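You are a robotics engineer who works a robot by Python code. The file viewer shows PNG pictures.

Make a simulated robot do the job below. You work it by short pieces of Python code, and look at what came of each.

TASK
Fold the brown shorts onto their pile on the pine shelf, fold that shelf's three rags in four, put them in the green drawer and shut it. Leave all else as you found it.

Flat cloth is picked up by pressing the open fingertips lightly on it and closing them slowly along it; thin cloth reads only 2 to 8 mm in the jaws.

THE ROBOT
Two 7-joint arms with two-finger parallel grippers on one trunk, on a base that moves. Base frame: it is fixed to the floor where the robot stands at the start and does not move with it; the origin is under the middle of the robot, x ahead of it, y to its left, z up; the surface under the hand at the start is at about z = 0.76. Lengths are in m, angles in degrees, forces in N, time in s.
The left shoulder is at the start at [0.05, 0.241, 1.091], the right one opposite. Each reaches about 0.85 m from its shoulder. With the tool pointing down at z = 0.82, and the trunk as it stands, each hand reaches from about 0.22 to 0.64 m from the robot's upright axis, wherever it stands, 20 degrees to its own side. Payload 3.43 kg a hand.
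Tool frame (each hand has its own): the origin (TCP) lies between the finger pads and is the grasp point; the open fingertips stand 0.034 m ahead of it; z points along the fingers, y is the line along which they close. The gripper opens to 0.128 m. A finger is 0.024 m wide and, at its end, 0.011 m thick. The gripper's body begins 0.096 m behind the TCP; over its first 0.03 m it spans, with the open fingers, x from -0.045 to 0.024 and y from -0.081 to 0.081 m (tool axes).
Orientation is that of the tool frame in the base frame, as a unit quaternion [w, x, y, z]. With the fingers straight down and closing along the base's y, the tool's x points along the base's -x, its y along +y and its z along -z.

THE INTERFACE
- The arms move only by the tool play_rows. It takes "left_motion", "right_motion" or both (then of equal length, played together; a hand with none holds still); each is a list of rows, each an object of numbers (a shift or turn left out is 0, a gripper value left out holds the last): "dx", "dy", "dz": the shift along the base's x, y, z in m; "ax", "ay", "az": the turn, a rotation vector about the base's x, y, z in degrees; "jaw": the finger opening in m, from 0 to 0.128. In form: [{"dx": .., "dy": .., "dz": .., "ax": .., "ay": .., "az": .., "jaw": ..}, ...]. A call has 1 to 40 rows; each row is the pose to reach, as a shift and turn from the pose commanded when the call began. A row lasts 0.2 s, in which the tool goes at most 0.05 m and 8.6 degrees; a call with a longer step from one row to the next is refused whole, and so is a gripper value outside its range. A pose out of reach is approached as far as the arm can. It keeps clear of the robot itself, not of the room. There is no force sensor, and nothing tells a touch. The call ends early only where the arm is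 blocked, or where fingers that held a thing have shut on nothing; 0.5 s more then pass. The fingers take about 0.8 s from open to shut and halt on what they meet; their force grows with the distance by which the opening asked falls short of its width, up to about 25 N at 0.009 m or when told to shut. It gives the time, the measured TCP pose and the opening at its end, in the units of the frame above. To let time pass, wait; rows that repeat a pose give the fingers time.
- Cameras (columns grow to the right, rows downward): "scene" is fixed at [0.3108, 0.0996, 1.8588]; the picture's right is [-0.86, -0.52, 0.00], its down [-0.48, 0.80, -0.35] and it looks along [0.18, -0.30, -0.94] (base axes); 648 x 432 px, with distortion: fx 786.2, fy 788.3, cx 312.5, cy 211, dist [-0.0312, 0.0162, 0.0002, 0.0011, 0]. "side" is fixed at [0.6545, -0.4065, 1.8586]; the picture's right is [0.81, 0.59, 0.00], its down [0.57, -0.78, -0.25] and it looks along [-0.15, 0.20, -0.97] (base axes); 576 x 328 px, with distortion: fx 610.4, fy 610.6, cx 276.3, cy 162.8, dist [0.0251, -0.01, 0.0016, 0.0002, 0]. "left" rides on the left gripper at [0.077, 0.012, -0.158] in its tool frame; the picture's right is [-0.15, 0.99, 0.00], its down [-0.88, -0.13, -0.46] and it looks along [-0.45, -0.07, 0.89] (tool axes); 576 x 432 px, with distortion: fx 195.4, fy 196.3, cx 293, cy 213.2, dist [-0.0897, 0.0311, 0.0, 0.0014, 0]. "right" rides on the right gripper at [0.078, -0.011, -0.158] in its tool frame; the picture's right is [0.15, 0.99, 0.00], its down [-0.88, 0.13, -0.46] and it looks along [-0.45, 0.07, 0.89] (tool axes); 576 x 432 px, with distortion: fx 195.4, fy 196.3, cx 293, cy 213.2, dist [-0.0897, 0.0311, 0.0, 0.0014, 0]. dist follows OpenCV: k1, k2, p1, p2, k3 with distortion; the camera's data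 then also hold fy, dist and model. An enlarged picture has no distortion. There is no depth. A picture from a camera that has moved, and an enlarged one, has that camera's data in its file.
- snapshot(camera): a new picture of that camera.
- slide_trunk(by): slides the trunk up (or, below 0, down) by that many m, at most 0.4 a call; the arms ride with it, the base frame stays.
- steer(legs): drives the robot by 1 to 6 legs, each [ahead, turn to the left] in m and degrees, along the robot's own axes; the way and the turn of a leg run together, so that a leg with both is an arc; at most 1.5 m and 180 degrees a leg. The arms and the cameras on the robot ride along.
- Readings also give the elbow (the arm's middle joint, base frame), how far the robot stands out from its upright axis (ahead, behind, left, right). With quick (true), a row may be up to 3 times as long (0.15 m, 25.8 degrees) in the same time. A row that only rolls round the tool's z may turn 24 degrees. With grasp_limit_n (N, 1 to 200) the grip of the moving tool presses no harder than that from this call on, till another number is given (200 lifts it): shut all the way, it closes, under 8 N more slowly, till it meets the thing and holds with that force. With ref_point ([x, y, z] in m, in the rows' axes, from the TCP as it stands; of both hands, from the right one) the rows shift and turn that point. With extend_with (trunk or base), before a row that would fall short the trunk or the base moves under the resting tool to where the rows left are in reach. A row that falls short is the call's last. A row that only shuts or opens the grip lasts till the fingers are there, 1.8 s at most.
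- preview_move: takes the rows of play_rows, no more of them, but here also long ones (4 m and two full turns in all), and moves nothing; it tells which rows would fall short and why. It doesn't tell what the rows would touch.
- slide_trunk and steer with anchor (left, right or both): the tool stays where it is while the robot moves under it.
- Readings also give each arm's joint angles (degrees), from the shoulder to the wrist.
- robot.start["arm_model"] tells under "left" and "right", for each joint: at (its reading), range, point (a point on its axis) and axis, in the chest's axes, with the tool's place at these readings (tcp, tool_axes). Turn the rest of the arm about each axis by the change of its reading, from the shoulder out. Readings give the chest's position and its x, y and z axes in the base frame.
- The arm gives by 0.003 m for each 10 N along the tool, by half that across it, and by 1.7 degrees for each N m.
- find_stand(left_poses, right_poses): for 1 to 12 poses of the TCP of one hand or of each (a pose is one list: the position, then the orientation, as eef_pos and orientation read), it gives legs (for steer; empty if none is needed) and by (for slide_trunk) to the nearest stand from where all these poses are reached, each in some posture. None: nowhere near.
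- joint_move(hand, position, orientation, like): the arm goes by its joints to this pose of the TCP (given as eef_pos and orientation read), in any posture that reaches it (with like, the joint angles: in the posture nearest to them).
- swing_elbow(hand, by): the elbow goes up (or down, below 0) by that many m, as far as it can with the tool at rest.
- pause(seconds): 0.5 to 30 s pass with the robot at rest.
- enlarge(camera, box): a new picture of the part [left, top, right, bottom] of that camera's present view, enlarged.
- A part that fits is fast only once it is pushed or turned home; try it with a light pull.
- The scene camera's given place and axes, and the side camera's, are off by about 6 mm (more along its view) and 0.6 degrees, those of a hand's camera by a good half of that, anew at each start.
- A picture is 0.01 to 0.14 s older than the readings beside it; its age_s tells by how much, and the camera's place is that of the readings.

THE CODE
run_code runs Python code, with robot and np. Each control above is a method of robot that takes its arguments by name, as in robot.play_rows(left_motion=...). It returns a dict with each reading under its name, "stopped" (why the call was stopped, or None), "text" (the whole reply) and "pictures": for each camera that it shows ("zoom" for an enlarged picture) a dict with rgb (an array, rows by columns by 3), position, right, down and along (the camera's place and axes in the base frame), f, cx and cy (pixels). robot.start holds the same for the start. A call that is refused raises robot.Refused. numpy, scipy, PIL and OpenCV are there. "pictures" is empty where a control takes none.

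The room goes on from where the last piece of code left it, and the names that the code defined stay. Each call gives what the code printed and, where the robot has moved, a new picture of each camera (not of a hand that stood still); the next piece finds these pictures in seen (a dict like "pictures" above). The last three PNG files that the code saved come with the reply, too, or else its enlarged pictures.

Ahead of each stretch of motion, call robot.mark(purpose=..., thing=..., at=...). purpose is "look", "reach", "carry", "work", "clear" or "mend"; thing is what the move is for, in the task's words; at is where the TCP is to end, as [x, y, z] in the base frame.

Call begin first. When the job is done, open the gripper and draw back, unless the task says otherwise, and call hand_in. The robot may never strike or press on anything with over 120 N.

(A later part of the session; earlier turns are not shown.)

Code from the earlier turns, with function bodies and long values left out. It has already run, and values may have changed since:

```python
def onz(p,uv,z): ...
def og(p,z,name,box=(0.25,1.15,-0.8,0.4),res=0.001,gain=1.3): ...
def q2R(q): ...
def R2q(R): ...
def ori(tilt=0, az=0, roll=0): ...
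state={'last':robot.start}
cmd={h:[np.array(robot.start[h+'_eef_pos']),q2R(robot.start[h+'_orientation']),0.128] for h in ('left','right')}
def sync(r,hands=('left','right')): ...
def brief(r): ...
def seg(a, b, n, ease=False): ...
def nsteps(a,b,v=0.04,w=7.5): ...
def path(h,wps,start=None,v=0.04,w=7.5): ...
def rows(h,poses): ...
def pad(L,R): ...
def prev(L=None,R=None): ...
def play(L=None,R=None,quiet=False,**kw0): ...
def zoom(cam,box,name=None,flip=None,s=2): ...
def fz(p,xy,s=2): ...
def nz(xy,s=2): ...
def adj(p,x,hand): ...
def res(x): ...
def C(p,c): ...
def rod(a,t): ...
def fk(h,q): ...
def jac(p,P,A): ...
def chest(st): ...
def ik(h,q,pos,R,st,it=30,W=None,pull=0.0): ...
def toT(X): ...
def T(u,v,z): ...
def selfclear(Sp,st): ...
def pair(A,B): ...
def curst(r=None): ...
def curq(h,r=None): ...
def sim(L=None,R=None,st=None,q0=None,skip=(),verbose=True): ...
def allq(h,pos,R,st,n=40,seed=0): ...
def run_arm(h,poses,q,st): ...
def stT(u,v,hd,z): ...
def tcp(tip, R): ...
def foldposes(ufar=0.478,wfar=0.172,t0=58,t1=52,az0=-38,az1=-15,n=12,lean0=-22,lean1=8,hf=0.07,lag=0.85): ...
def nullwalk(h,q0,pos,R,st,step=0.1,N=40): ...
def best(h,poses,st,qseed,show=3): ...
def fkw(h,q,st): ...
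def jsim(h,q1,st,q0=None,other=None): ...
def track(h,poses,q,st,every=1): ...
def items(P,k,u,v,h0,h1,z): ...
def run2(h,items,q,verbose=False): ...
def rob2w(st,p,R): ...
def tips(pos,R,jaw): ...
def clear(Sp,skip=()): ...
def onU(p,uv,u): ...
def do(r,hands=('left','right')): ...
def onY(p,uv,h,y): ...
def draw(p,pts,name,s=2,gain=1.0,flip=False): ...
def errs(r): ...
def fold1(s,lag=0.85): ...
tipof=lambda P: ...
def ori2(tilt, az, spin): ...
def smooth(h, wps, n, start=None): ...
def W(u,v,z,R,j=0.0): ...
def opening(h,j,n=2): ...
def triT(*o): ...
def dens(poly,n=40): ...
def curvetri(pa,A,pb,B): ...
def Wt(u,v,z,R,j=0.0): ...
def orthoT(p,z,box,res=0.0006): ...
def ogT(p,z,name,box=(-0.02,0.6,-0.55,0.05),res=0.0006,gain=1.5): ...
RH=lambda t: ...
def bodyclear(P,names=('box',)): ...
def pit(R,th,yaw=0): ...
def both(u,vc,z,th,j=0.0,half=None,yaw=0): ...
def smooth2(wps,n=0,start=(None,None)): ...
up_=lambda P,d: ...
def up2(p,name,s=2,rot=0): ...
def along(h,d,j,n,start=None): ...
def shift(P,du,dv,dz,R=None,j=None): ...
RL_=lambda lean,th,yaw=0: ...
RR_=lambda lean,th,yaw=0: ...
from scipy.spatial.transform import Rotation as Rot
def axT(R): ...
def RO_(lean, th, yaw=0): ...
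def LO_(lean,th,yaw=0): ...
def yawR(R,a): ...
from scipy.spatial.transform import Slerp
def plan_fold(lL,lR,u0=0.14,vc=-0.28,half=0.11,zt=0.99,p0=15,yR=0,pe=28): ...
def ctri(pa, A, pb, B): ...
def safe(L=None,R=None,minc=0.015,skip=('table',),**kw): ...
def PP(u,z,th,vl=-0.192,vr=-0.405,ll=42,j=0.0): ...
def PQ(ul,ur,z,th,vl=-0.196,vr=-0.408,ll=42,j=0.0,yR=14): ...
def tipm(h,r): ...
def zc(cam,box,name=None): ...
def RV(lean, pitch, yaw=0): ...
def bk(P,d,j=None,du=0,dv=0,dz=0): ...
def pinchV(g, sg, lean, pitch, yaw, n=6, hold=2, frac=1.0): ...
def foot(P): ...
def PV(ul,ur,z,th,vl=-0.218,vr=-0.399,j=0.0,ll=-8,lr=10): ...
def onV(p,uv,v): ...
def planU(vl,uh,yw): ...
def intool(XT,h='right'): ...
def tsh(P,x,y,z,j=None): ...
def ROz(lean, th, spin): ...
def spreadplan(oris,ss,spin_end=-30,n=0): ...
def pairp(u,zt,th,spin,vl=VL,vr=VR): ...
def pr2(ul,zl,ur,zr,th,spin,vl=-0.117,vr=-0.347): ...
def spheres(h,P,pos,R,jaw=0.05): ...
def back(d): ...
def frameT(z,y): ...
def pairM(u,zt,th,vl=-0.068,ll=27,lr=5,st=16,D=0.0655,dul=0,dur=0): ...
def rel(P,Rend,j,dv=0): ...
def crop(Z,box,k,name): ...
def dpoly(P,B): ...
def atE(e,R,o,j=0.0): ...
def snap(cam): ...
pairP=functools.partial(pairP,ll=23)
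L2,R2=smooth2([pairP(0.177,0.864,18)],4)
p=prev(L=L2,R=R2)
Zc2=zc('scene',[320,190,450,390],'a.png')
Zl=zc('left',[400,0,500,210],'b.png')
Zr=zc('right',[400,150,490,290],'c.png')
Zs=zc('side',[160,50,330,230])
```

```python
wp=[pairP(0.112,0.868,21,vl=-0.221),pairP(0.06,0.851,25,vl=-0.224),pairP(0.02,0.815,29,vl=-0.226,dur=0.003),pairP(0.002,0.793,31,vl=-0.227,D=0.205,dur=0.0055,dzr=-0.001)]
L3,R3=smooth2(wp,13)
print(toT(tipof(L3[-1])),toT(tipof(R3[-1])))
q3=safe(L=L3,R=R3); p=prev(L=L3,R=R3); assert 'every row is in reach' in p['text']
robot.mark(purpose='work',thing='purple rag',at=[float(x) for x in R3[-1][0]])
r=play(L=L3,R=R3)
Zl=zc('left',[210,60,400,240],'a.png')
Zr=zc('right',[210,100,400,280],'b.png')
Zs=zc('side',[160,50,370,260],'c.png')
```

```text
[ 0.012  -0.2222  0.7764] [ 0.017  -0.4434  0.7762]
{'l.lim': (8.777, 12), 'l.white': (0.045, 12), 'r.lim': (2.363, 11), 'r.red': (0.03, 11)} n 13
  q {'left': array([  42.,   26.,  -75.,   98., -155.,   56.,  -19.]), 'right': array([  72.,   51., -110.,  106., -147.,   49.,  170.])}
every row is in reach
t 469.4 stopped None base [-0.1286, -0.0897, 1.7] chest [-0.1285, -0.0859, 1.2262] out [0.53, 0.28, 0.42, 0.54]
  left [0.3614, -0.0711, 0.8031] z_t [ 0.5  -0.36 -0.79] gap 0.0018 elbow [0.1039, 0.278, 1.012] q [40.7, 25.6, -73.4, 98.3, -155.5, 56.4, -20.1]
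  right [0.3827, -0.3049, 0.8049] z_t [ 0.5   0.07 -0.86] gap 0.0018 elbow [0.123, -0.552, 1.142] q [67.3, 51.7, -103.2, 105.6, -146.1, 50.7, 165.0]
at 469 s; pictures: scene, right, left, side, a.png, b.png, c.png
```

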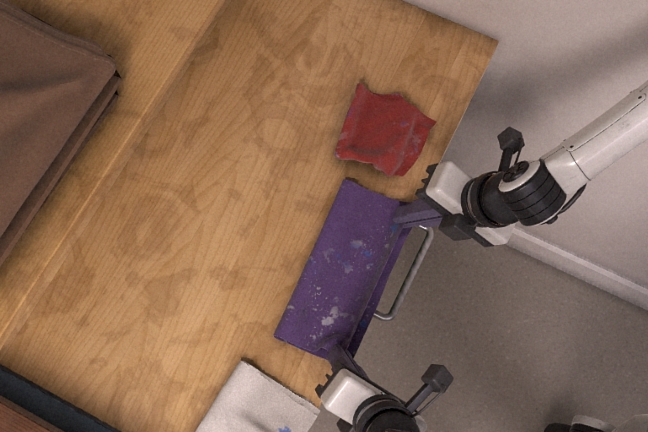

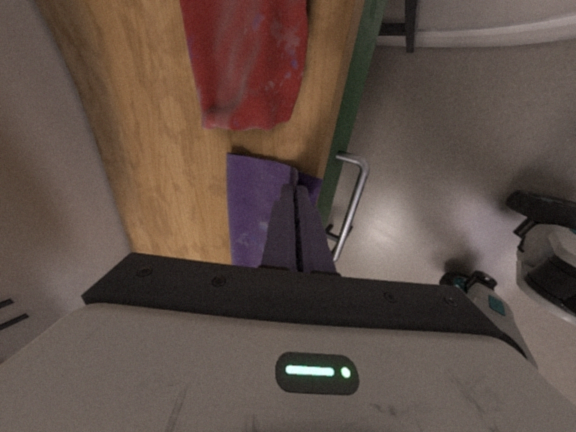

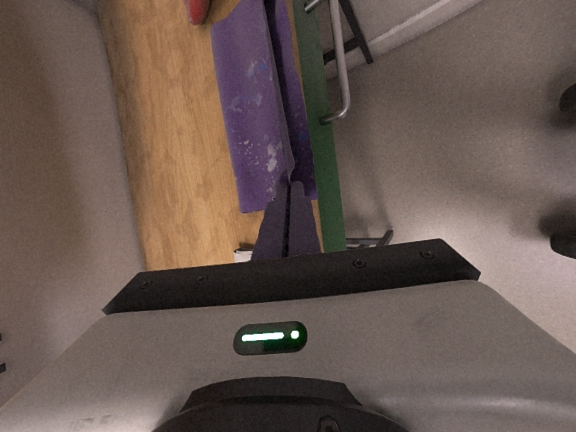

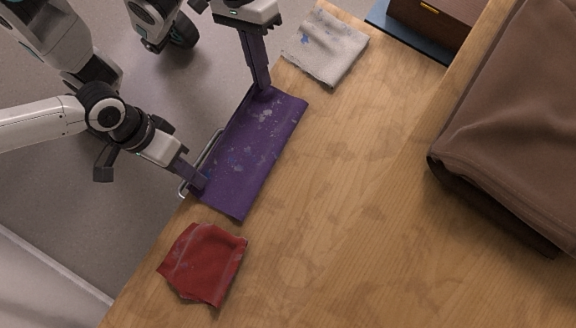

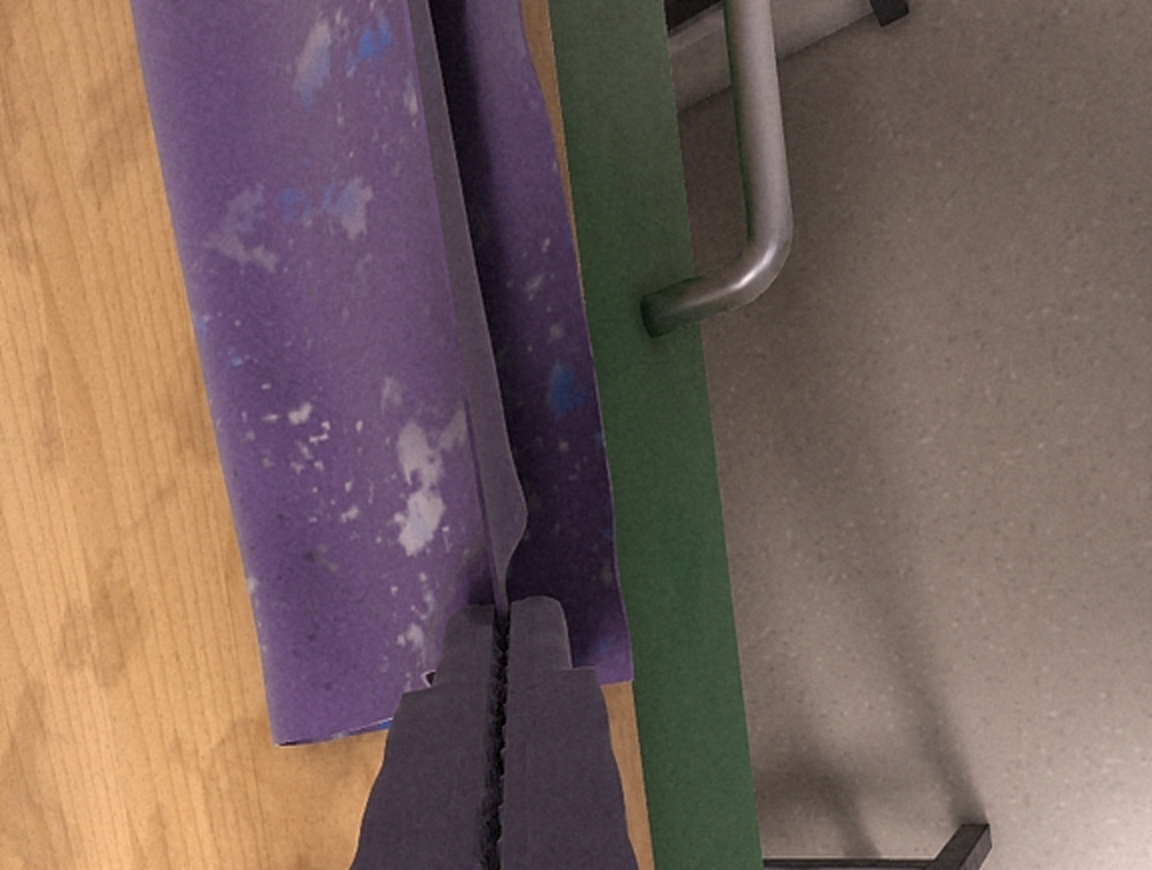

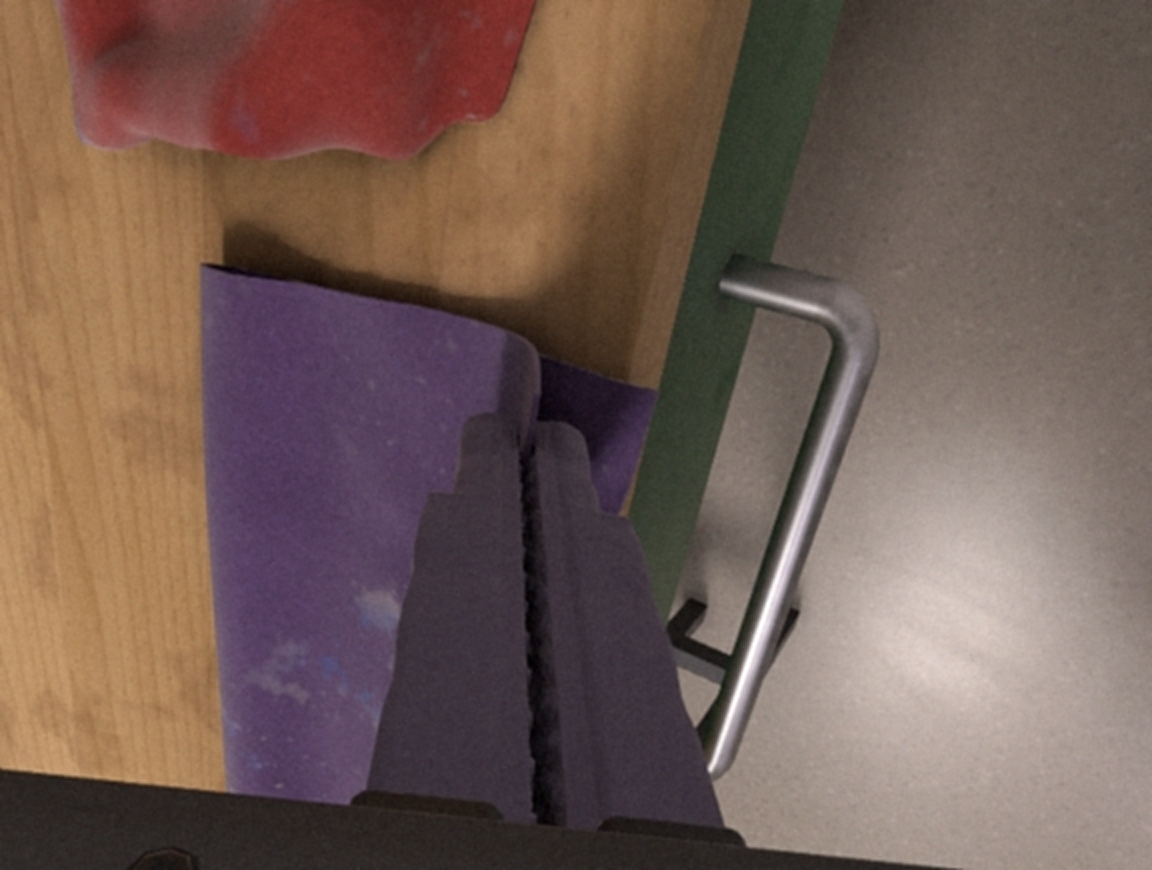

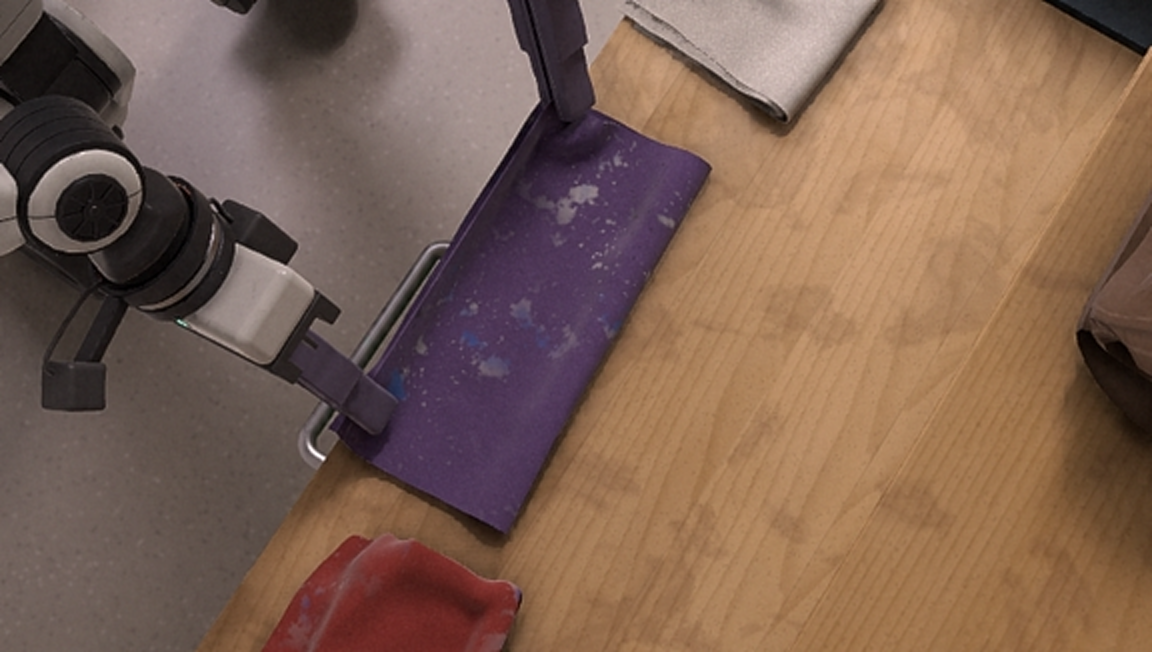

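```python
print('X2',toT(onz(Zl,nz((632,680)),0.761)).round(4),'X3',toT(onz(Zr,nz((656,392)),0.761)).round(4),triT((Zr,nz((656,392))),(Zs,nz((331,427)))))
print('foldL',triT((Zl,nz((277,744))),(Zs,nz((711,166)))),'foldR',triT((Zr,nz((203,264))),(Zs,nz((508,534)))))
Dl=zc('left',[250,0,420,300],'a.png'); Dr=zc('right',[280,0,440,280],'b.png')
Zc=zc('scene',[260,150,470,400],'c.png')
```

```text
X2 [-0.0091 -0.2153  0.761 ] X3 [-0.007  -0.4653  0.761 ] (array([-0.0072, -0.4632,  0.76  ]), array([0.0019, 0.0019]))
foldL (array([ 0.1003, -0.2084,  0.7761]), array([0.0014, 0.0014])) foldR (array([ 0.1181, -0.4624,  0.7714]), array([0.0019, 0.0019]))
at 469 s; pictures: a.png, b.png, c.png
```

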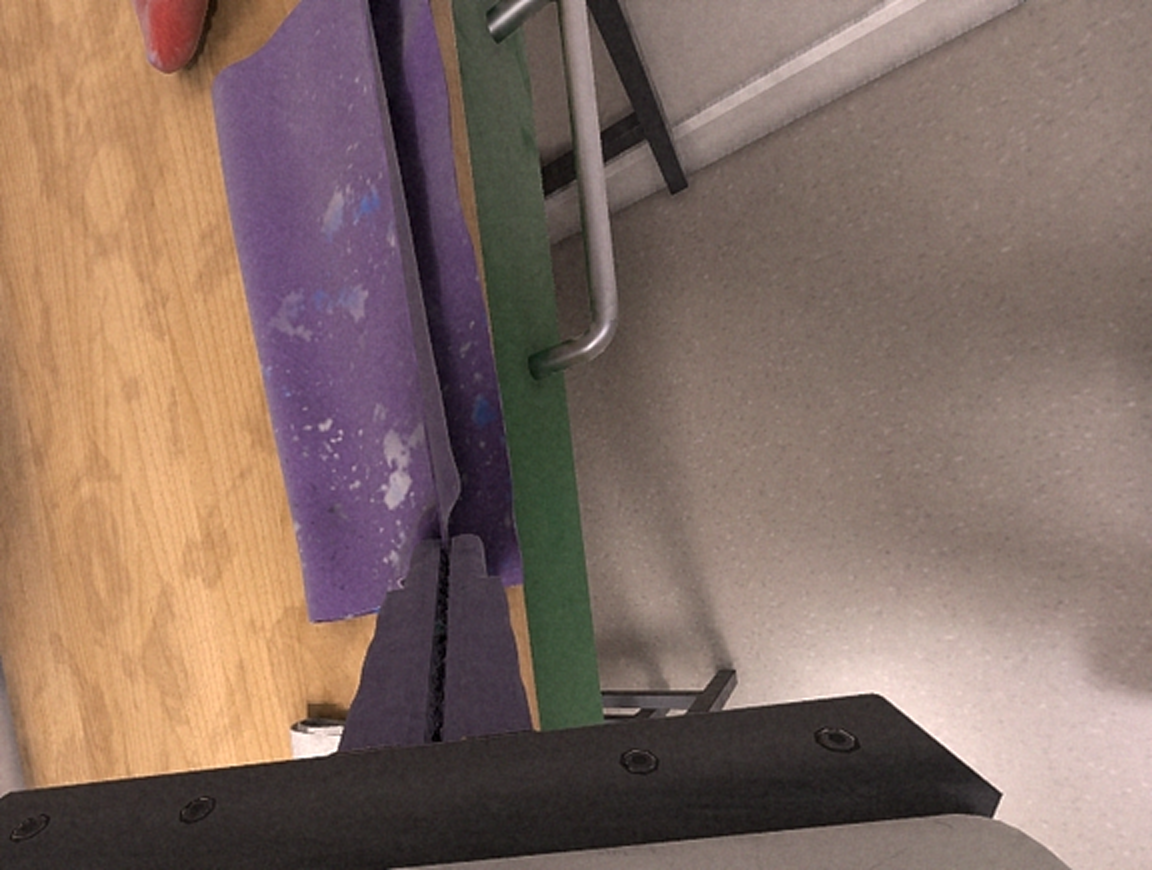

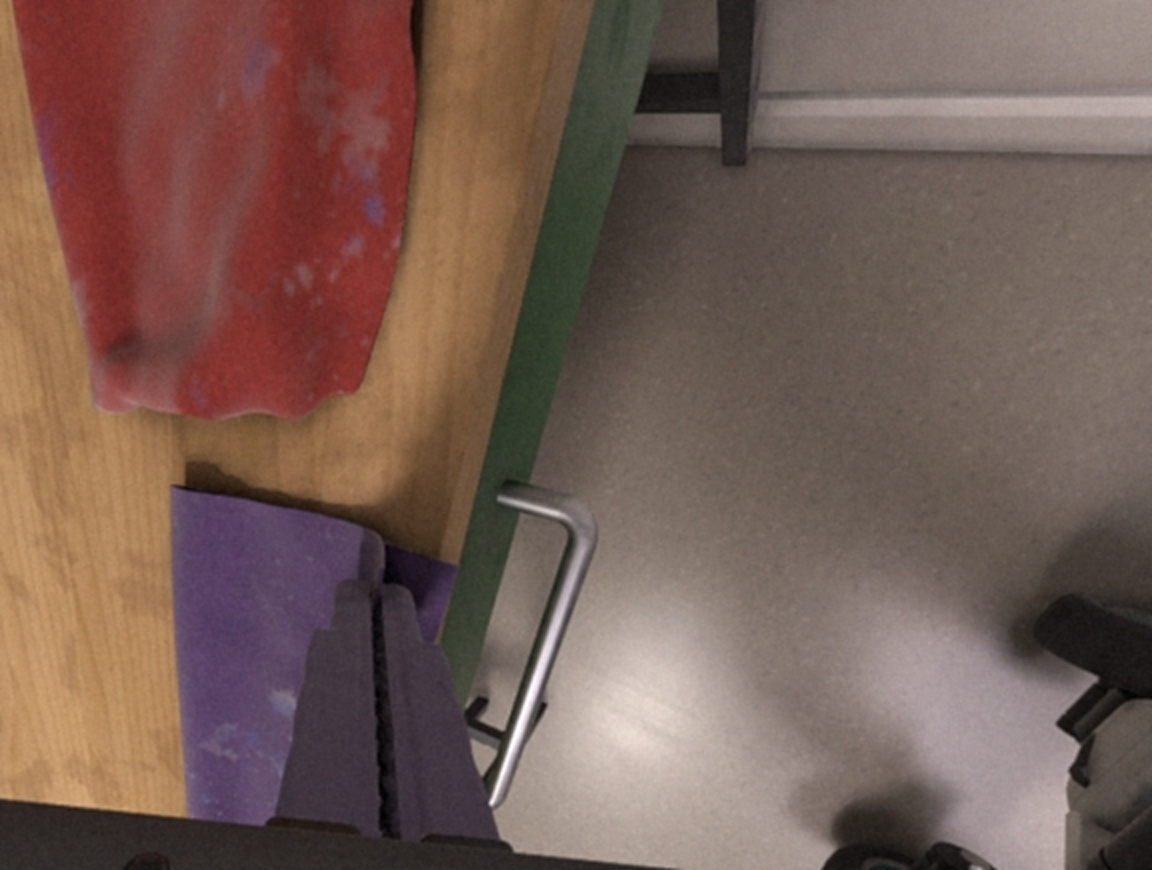

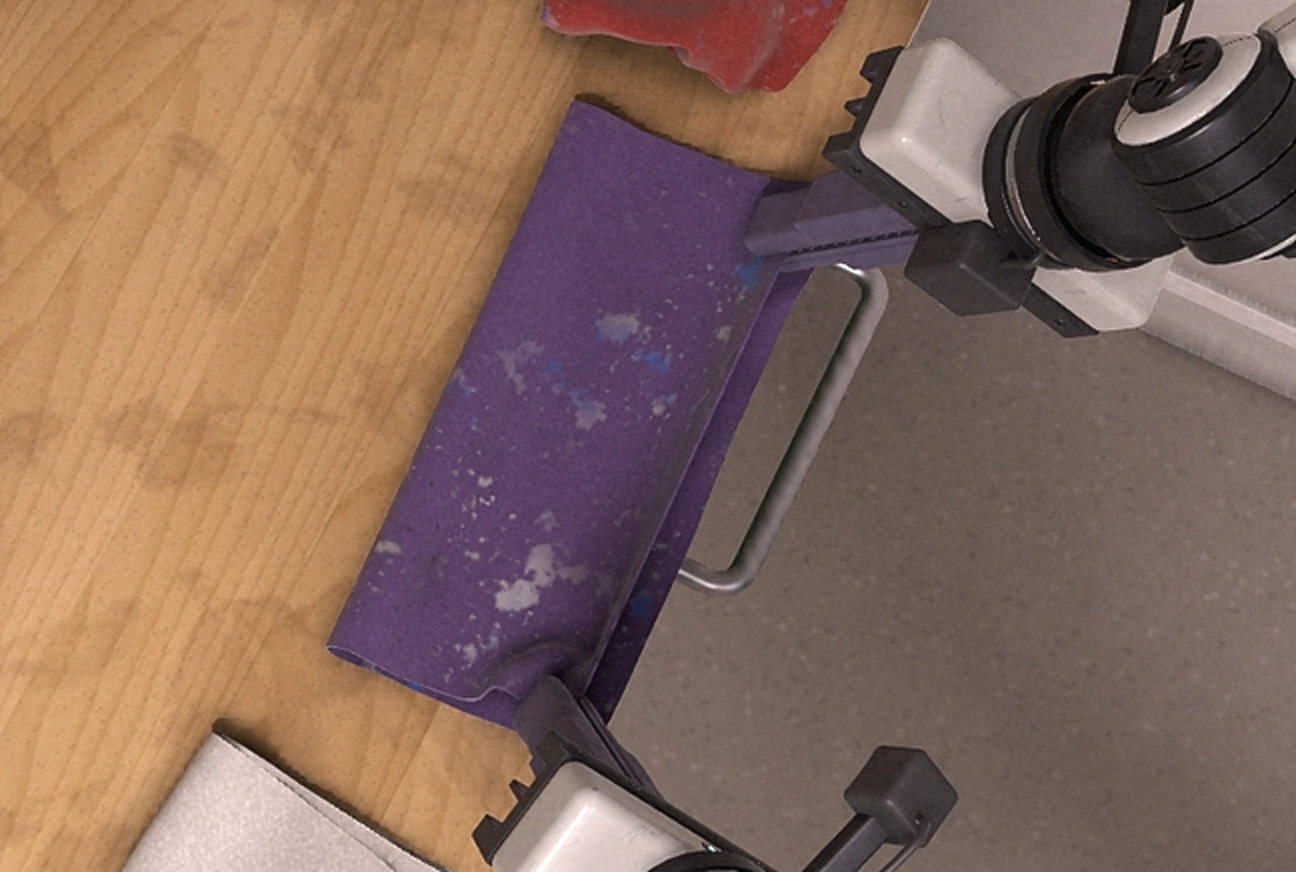

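```python
wp=[pairP(0.034,0.822,29,vl=-0.229,D=0.203,ll=30,dur=-0.024,dzr=-0.022),pairP(0.0125,0.793,31,vl=-0.230,D=0.203,ll=35,dur=-0.010,dzr=-0.001)]
L3,R3=smooth2(wp,7)
print(toT(tipof(L3[-1])),toT(tipof(R3[-1])))
q3=safe(L=L3,R=R3); p=prev(L=L3,R=R3); assert 'every row is in reach' in p['text']
robot.mark(purpose='work',thing='purple rag',at=[float(x) for x in L3[-1][0]])
r=play(L=L3,R=R3)
Zl=zc('left',[210,90,400,270],'a.png')
Zs=zc('side',[160,50,370,260],'b.png')
Zc=zc('scene',[260,150,470,400],'c.png')
```

```text
[ 0.0228 -0.2293  0.7759] [ 0.012  -0.4444  0.7762]
{'l.white': (0.038, 6), 'r.lim': (5.682, 6), 'r.red': (0.031, 3)} n 7
  q {'left': array([  40.,   30.,  -72.,   93., -142.,   38.,  -33.]), 'right': array([  67.,   53., -103.,  107., -148.,   51.,  166.])}
every row is in reach
t 471.3 stopped None base [-0.1286, -0.0897, 1.7] chest [-0.1283, -0.0859, 1.2253] out [0.53, 0.28, 0.45, 0.54]
  left [0.3741, -0.0705, 0.7994] z_t [ 0.46 -0.54 -0.7 ] gap 0.0018 elbow [0.094, 0.3, 1.016] q [39.9, 30.1, -72.1, 93.6, -142.5, 37.9, -32.6]
  right [0.3779, -0.3064, 0.8047] z_t [ 0.51  0.07 -0.86] gap 0.0018 elbow [0.109, -0.557, 1.125] q [60.6, 53.1, -95.1, 106.9, -147.6, 53.1, 161.7]
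at 471 s; pictures: scene, right, left, side, a.png, b.png, c.png
```

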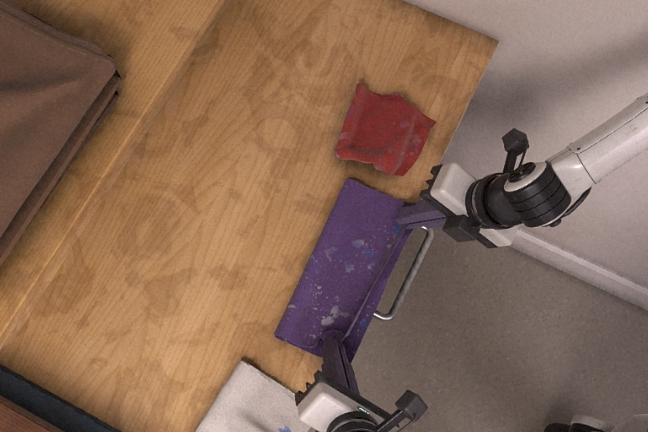

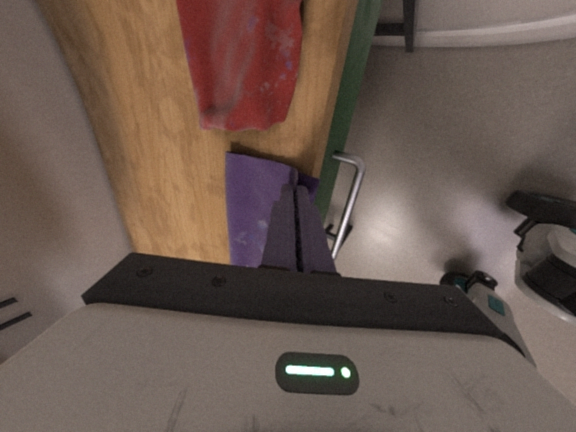

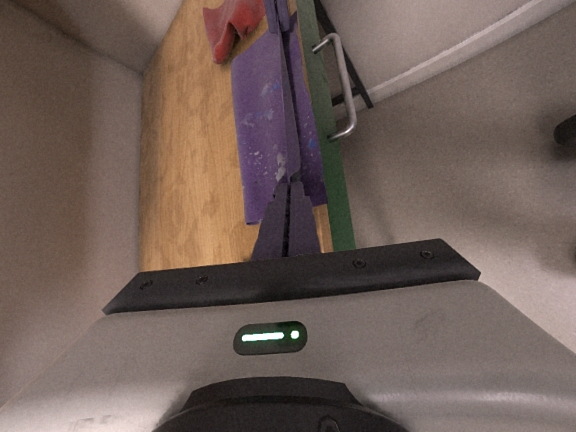

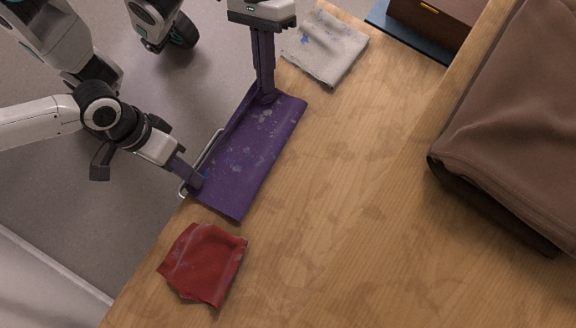

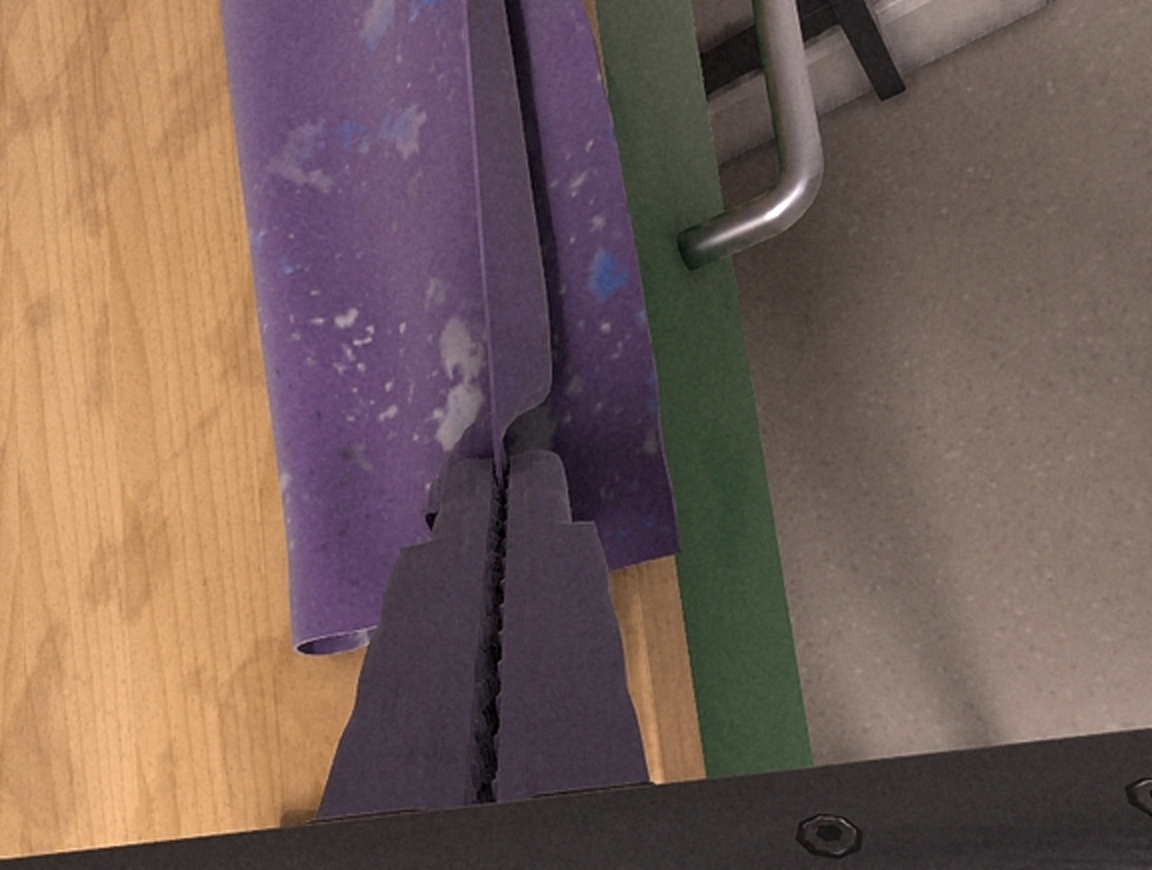

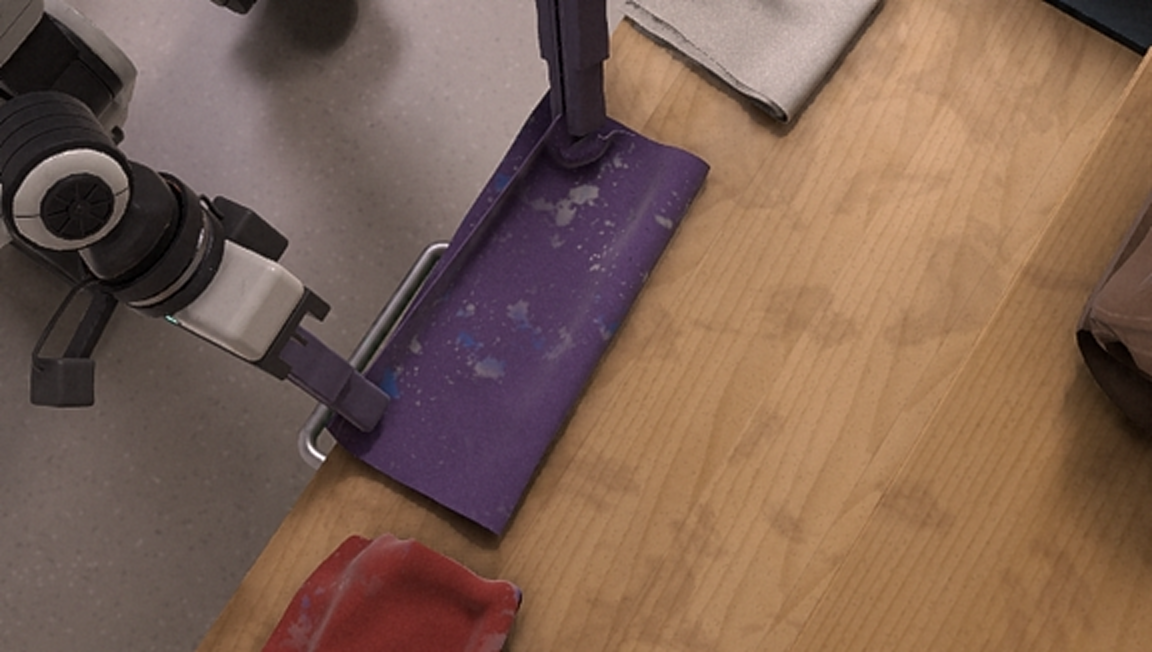

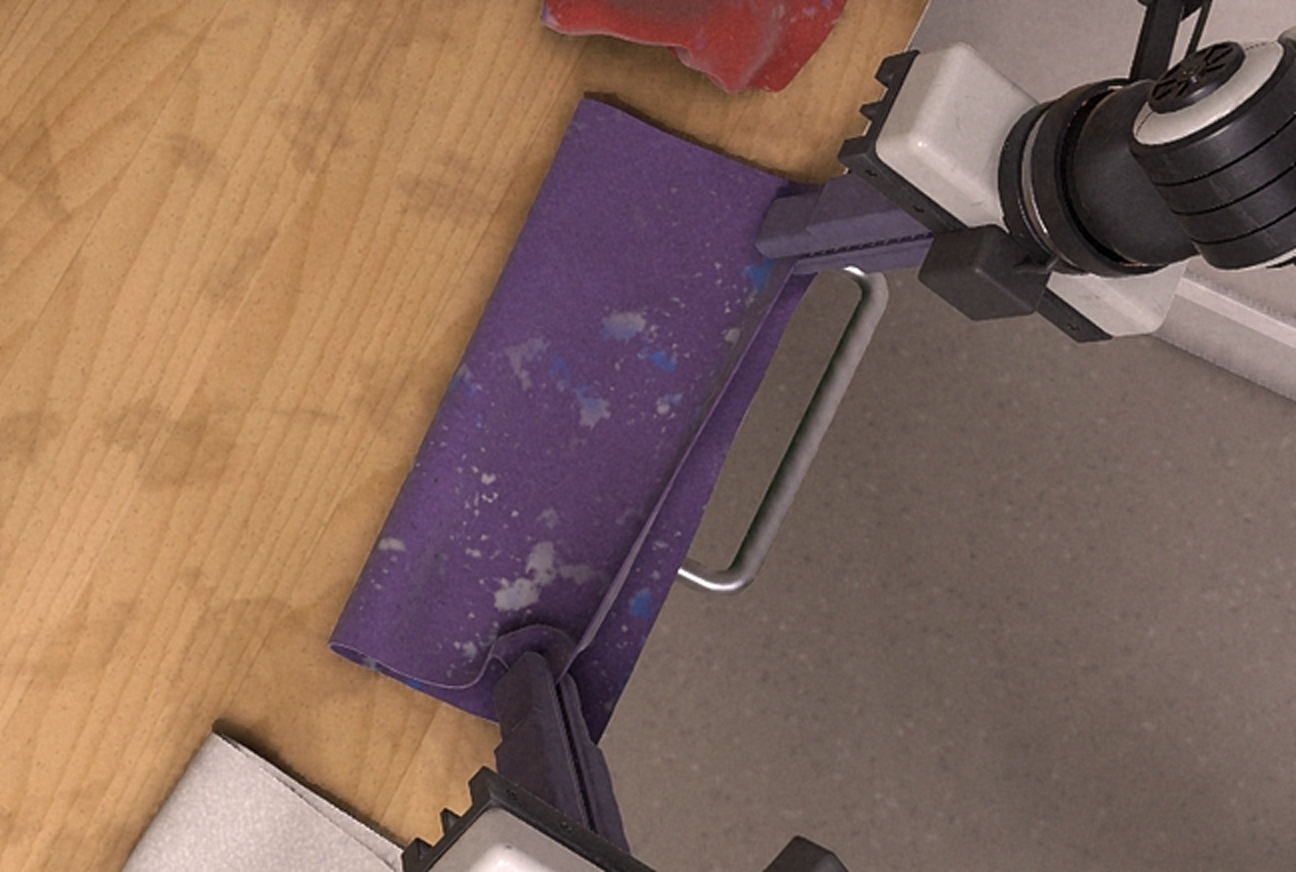

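```python
def meas(h,r=None):
    r=r or state['last']; q=r[h+'_orientation'] if h+'_orientation' in r else None
    return np.array(r[h+'_eef_pos'])-cmd[h][0]
print([k for k in state['last'].keys()])
print('free',meas('left'))
P=cmd['left']; Q=shift(P,0.001,-0.006,-0.0048)
robot.mark(purpose='work',thing='purple rag',at=[float(x) for x in Q[0]])
r=play(L=seg(P,Q,2))
print('now',meas('left'),toT(tipof(Q)))
Zl=zc('left',[240,130,360,240],'a.png')
```

```text
['stopped', 'text', 't', 'left_eef_pos', 'left_orientation', 'left_finger_gap', 'left_joint angles', 'left_elbow', 'right_eef_pos', 'right_orientation', 'right_finger_gap', 'right_joint angles', 'right_elbow', "left joints allow a turn about the tool's z of", "right joints allow a turn about the tool's z of", 'trunk travel left (down, up)', 'robot x, y, heading', 'stands out', 'chest position', 'chest axes', 'pictures']
free [-0.0001  0.0001 -0.0003]
t 472.1 stopped None base [-0.1286, -0.0897, 1.7] chest [-0.1288, -0.0858, 1.2254] out [0.53, 0.28, 0.44, 0.54]
  left [0.3758, -0.0761, 0.7966] z_t [ 0.47 -0.54 -0.7 ] gap 0.0018 elbow [0.096, 0.294, 1.014] q [39.8, 28.9, -72.2, 92.3, -143.0, 37.7, -32.5]
  right [0.3778, -0.3065, 0.8055] z_t [ 0.51  0.07 -0.86] gap 0.0018 elbow [0.109, -0.557, 1.125] q [60.6, 53.2, -95.1, 106.9, -147.5, 53.1, 161.7]
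now [0.0002 0.0004 0.0017] [ 0.0238 -0.2353  0.7711]
at 472 s; pictures: scene, left, side, a.png
```

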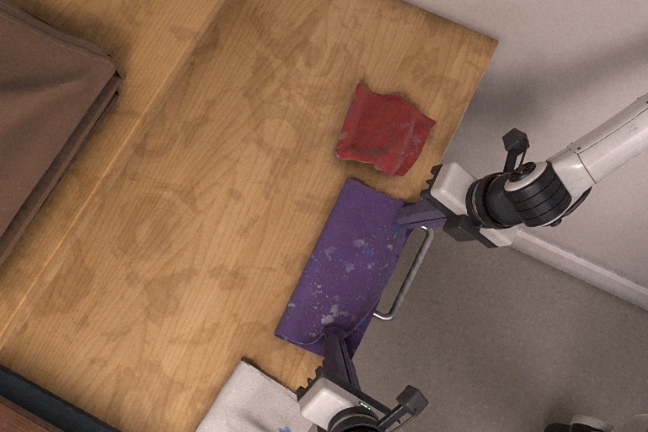

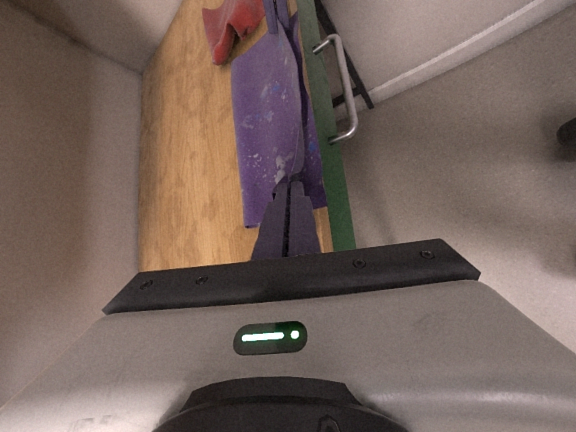

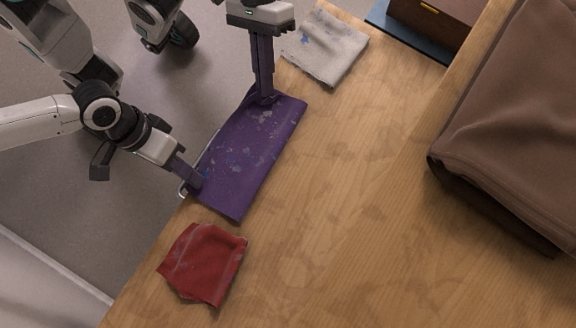

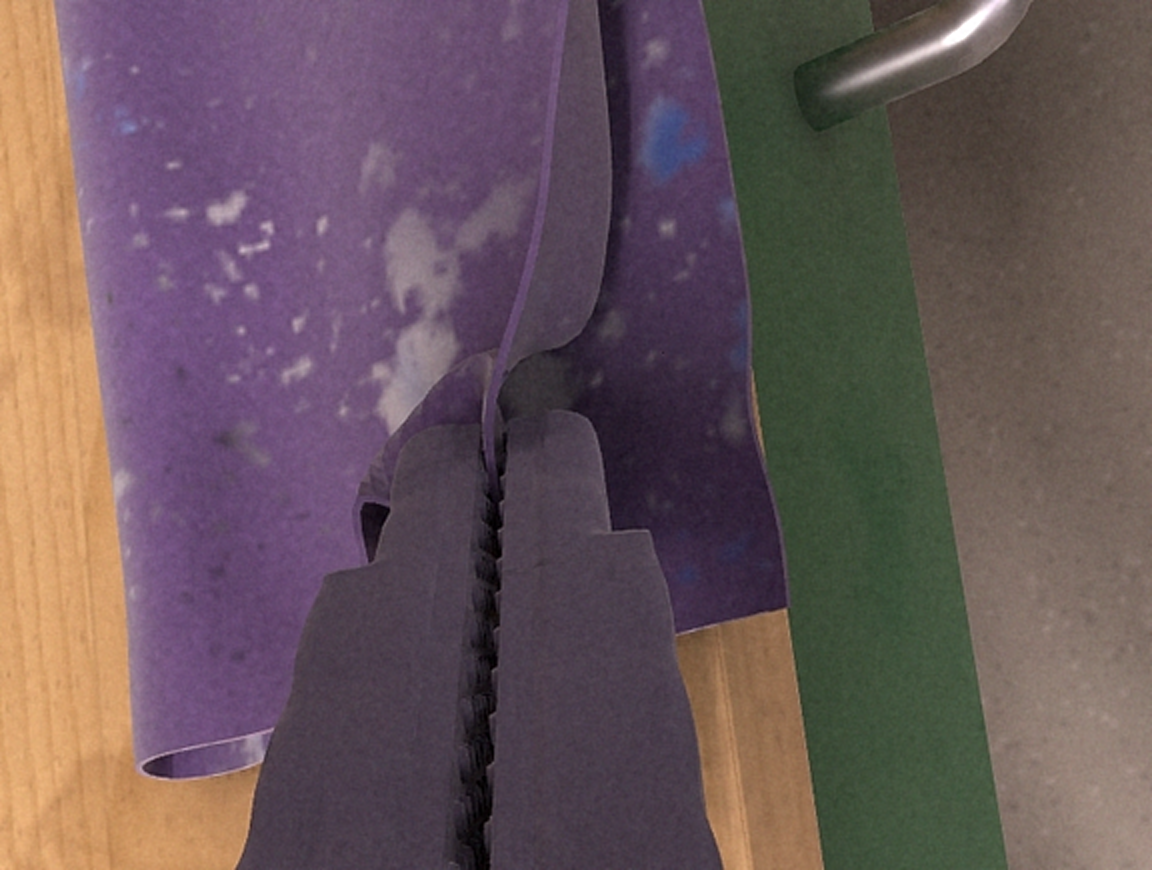

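```python
P=cmd['left']; Q=shift(P,-0.013,0.0,-0.0004)
robot.mark(purpose='work',thing='purple rag',at=[float(x) for x in Q[0]])
r=play(L=seg(P,Q,4))
print('now',meas('left'),toT(tipof(Q)))
Zl=zc('left',[240,130,360,240],'a.png')
Zc=zc('scene',[260,250,420,400],'c.png')
```

```text
t 473.2 stopped None base [-0.1286, -0.0897, 1.7] chest [-0.1287, -0.0859, 1.2253] out [0.53, 0.28, 0.44, 0.54]
  left [0.3634, -0.0782, 0.7966] z_t [ 0.47 -0.54 -0.7 ] gap 0.0018 elbow [0.089, 0.297, 1.009] q [38.1, 29.4, -71.6, 94.9, -145.9, 38.7, -30.7]
  right [0.3778, -0.3063, 0.8053] z_t [ 0.51  0.07 -0.86] gap 0.0018 elbow [0.109, -0.557, 1.125] q [60.6, 53.1, -95.1, 106.9, -147.5, 53.1, 161.7]
now [ 0.0008 -0.0007  0.0021] [ 0.0108 -0.2353  0.7707]
at 473 s; pictures: scene, left, side, a.png, c.png
```

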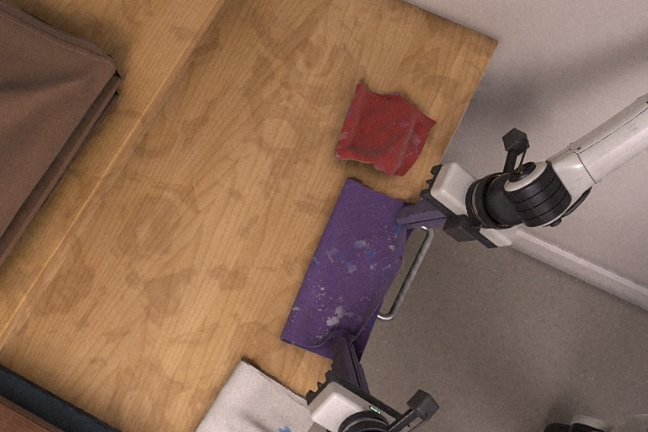

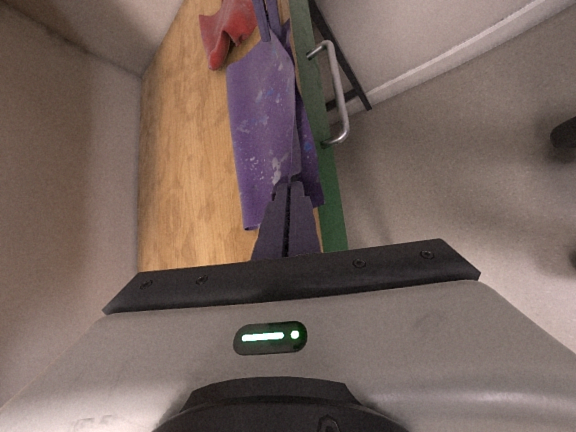

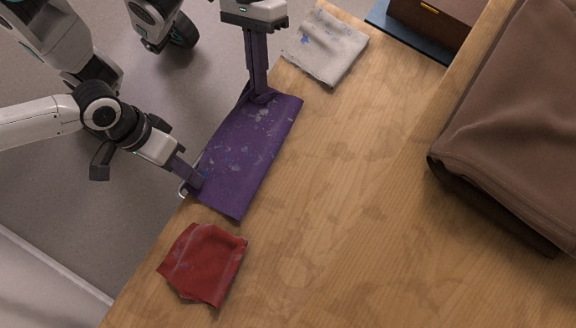

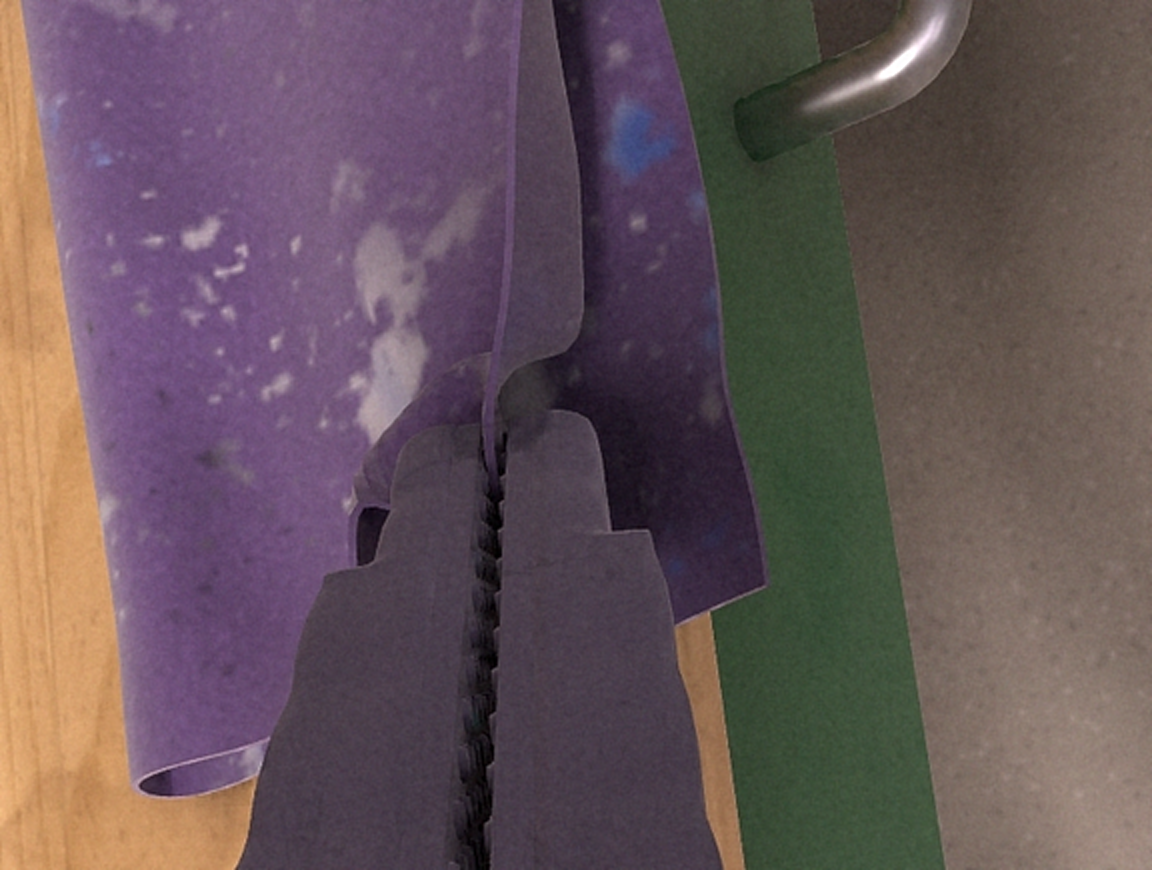

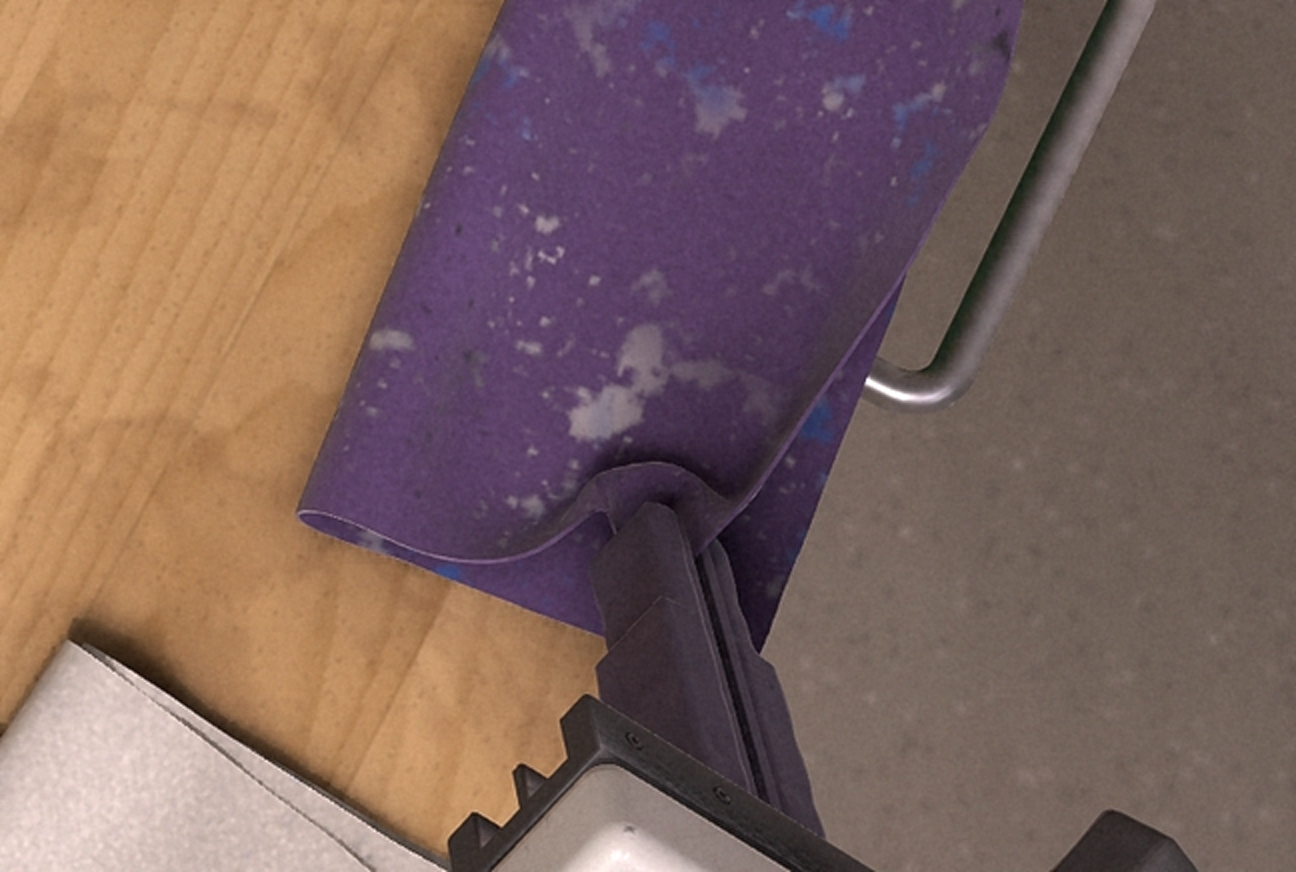

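```python
PL=shift(cmd['left'],-0.004,0.003,0.005); PR=cmd['right']
Lr=[PL]+rel(PL,RL_(33,38),0.016,0.012); Rr=[PR]+rel(PR,RO_(2,33),0.016,-0.004)
Rc=RL_(0,52,-70); print(axT(Rc))
pre=W(-0.036,-0.178,0.778,Rc,0.04)
La=smooth('left',[pre],9,start=Lr[-1]); Ra=smooth('right',[W(-0.01,-0.50,0.89,RO_(2,20),0.03)],len(La),start=Rr[-1])
L4=Lr+La; R4=Rr+Ra
q=sim(L=L4,R=R4); p=prev(L=L4,R=R4)
```

```text
[[-0.94 -0.34  0.  ]
 [-0.21  0.58 -0.79]
 [ 0.27 -0.74 -0.62]]
{'l.lim': (2.724, 4), 'l.white': (0.028, 13), 'r.lim': (6.173, 4), 'r.wallR': (0.018, 13), 'r.red': (0.031, 1)} n 14
  q {'left': array([  61.,   45., -106.,   98., -101.,    7., -110.]), 'right': array([  77.,   65.,  -90.,  113., -114.,   67.,  140.])}
every row is in reach
at 473 s; pictures: scene, side
```

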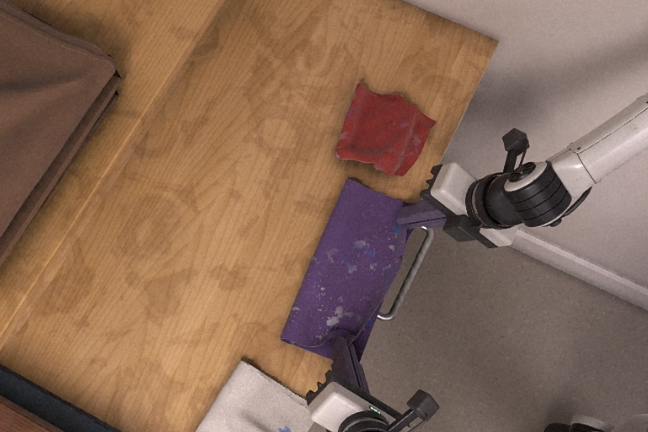

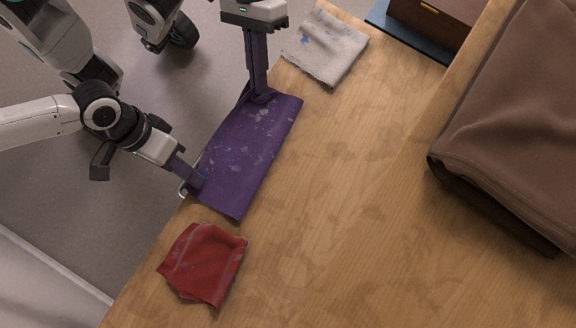

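```python
print(state['last']["left joints allow a turn about the tool's z of"],state['last']["right joints allow a turn about the tool's z of"])
for yaw,tilt in ((-70,52),(-60,55),(-50,58)):
    Rc=RL_(0,tilt,yaw)
    pre=W(-0.036,-0.178,0.778,Rc,0.04)
    La=smooth('left',[pre],9,start=Lr[-1])
    g=W(-0.0135,-0.238,0.752,Rc,0.0)
    Rh=LO_(25,8,0); sl=Slerp([0,1],Rot.concatenate([Rc,Rh])); print('turn',np.degrees((Rh*Rc.inv()).magnitude()))
    Lb=smooth('left',[g,W(0.0,-0.26,0.84,sl(0.1)),W(0.05,-0.29,0.95,sl(0.4)),W(0.07,-0.27,1.06,Rh)],0,start=La[-1])
    q=sim(L=Lr+La); q=sim(L=Lr+La+Lb); p=prev(L=Lr+La+Lb)
```

```text
Traceback (most recent call last):
  File "code281", line 1, in <module>
    print(state['last']["left joints allow a turn about the tool's z of"],state['last']["right joints allow a turn about the tool's z of"])
                                                                          ~~~~~~~~~~~~~^^^^^^^^^^^^^^^^^^^^^^^^^^^^^^^^^^^^^^^^^^^^^^^^^^^
KeyError: "right joints allow a turn about the tool's z of"
at 473 s; pictures: none, as the robot has not moved
```

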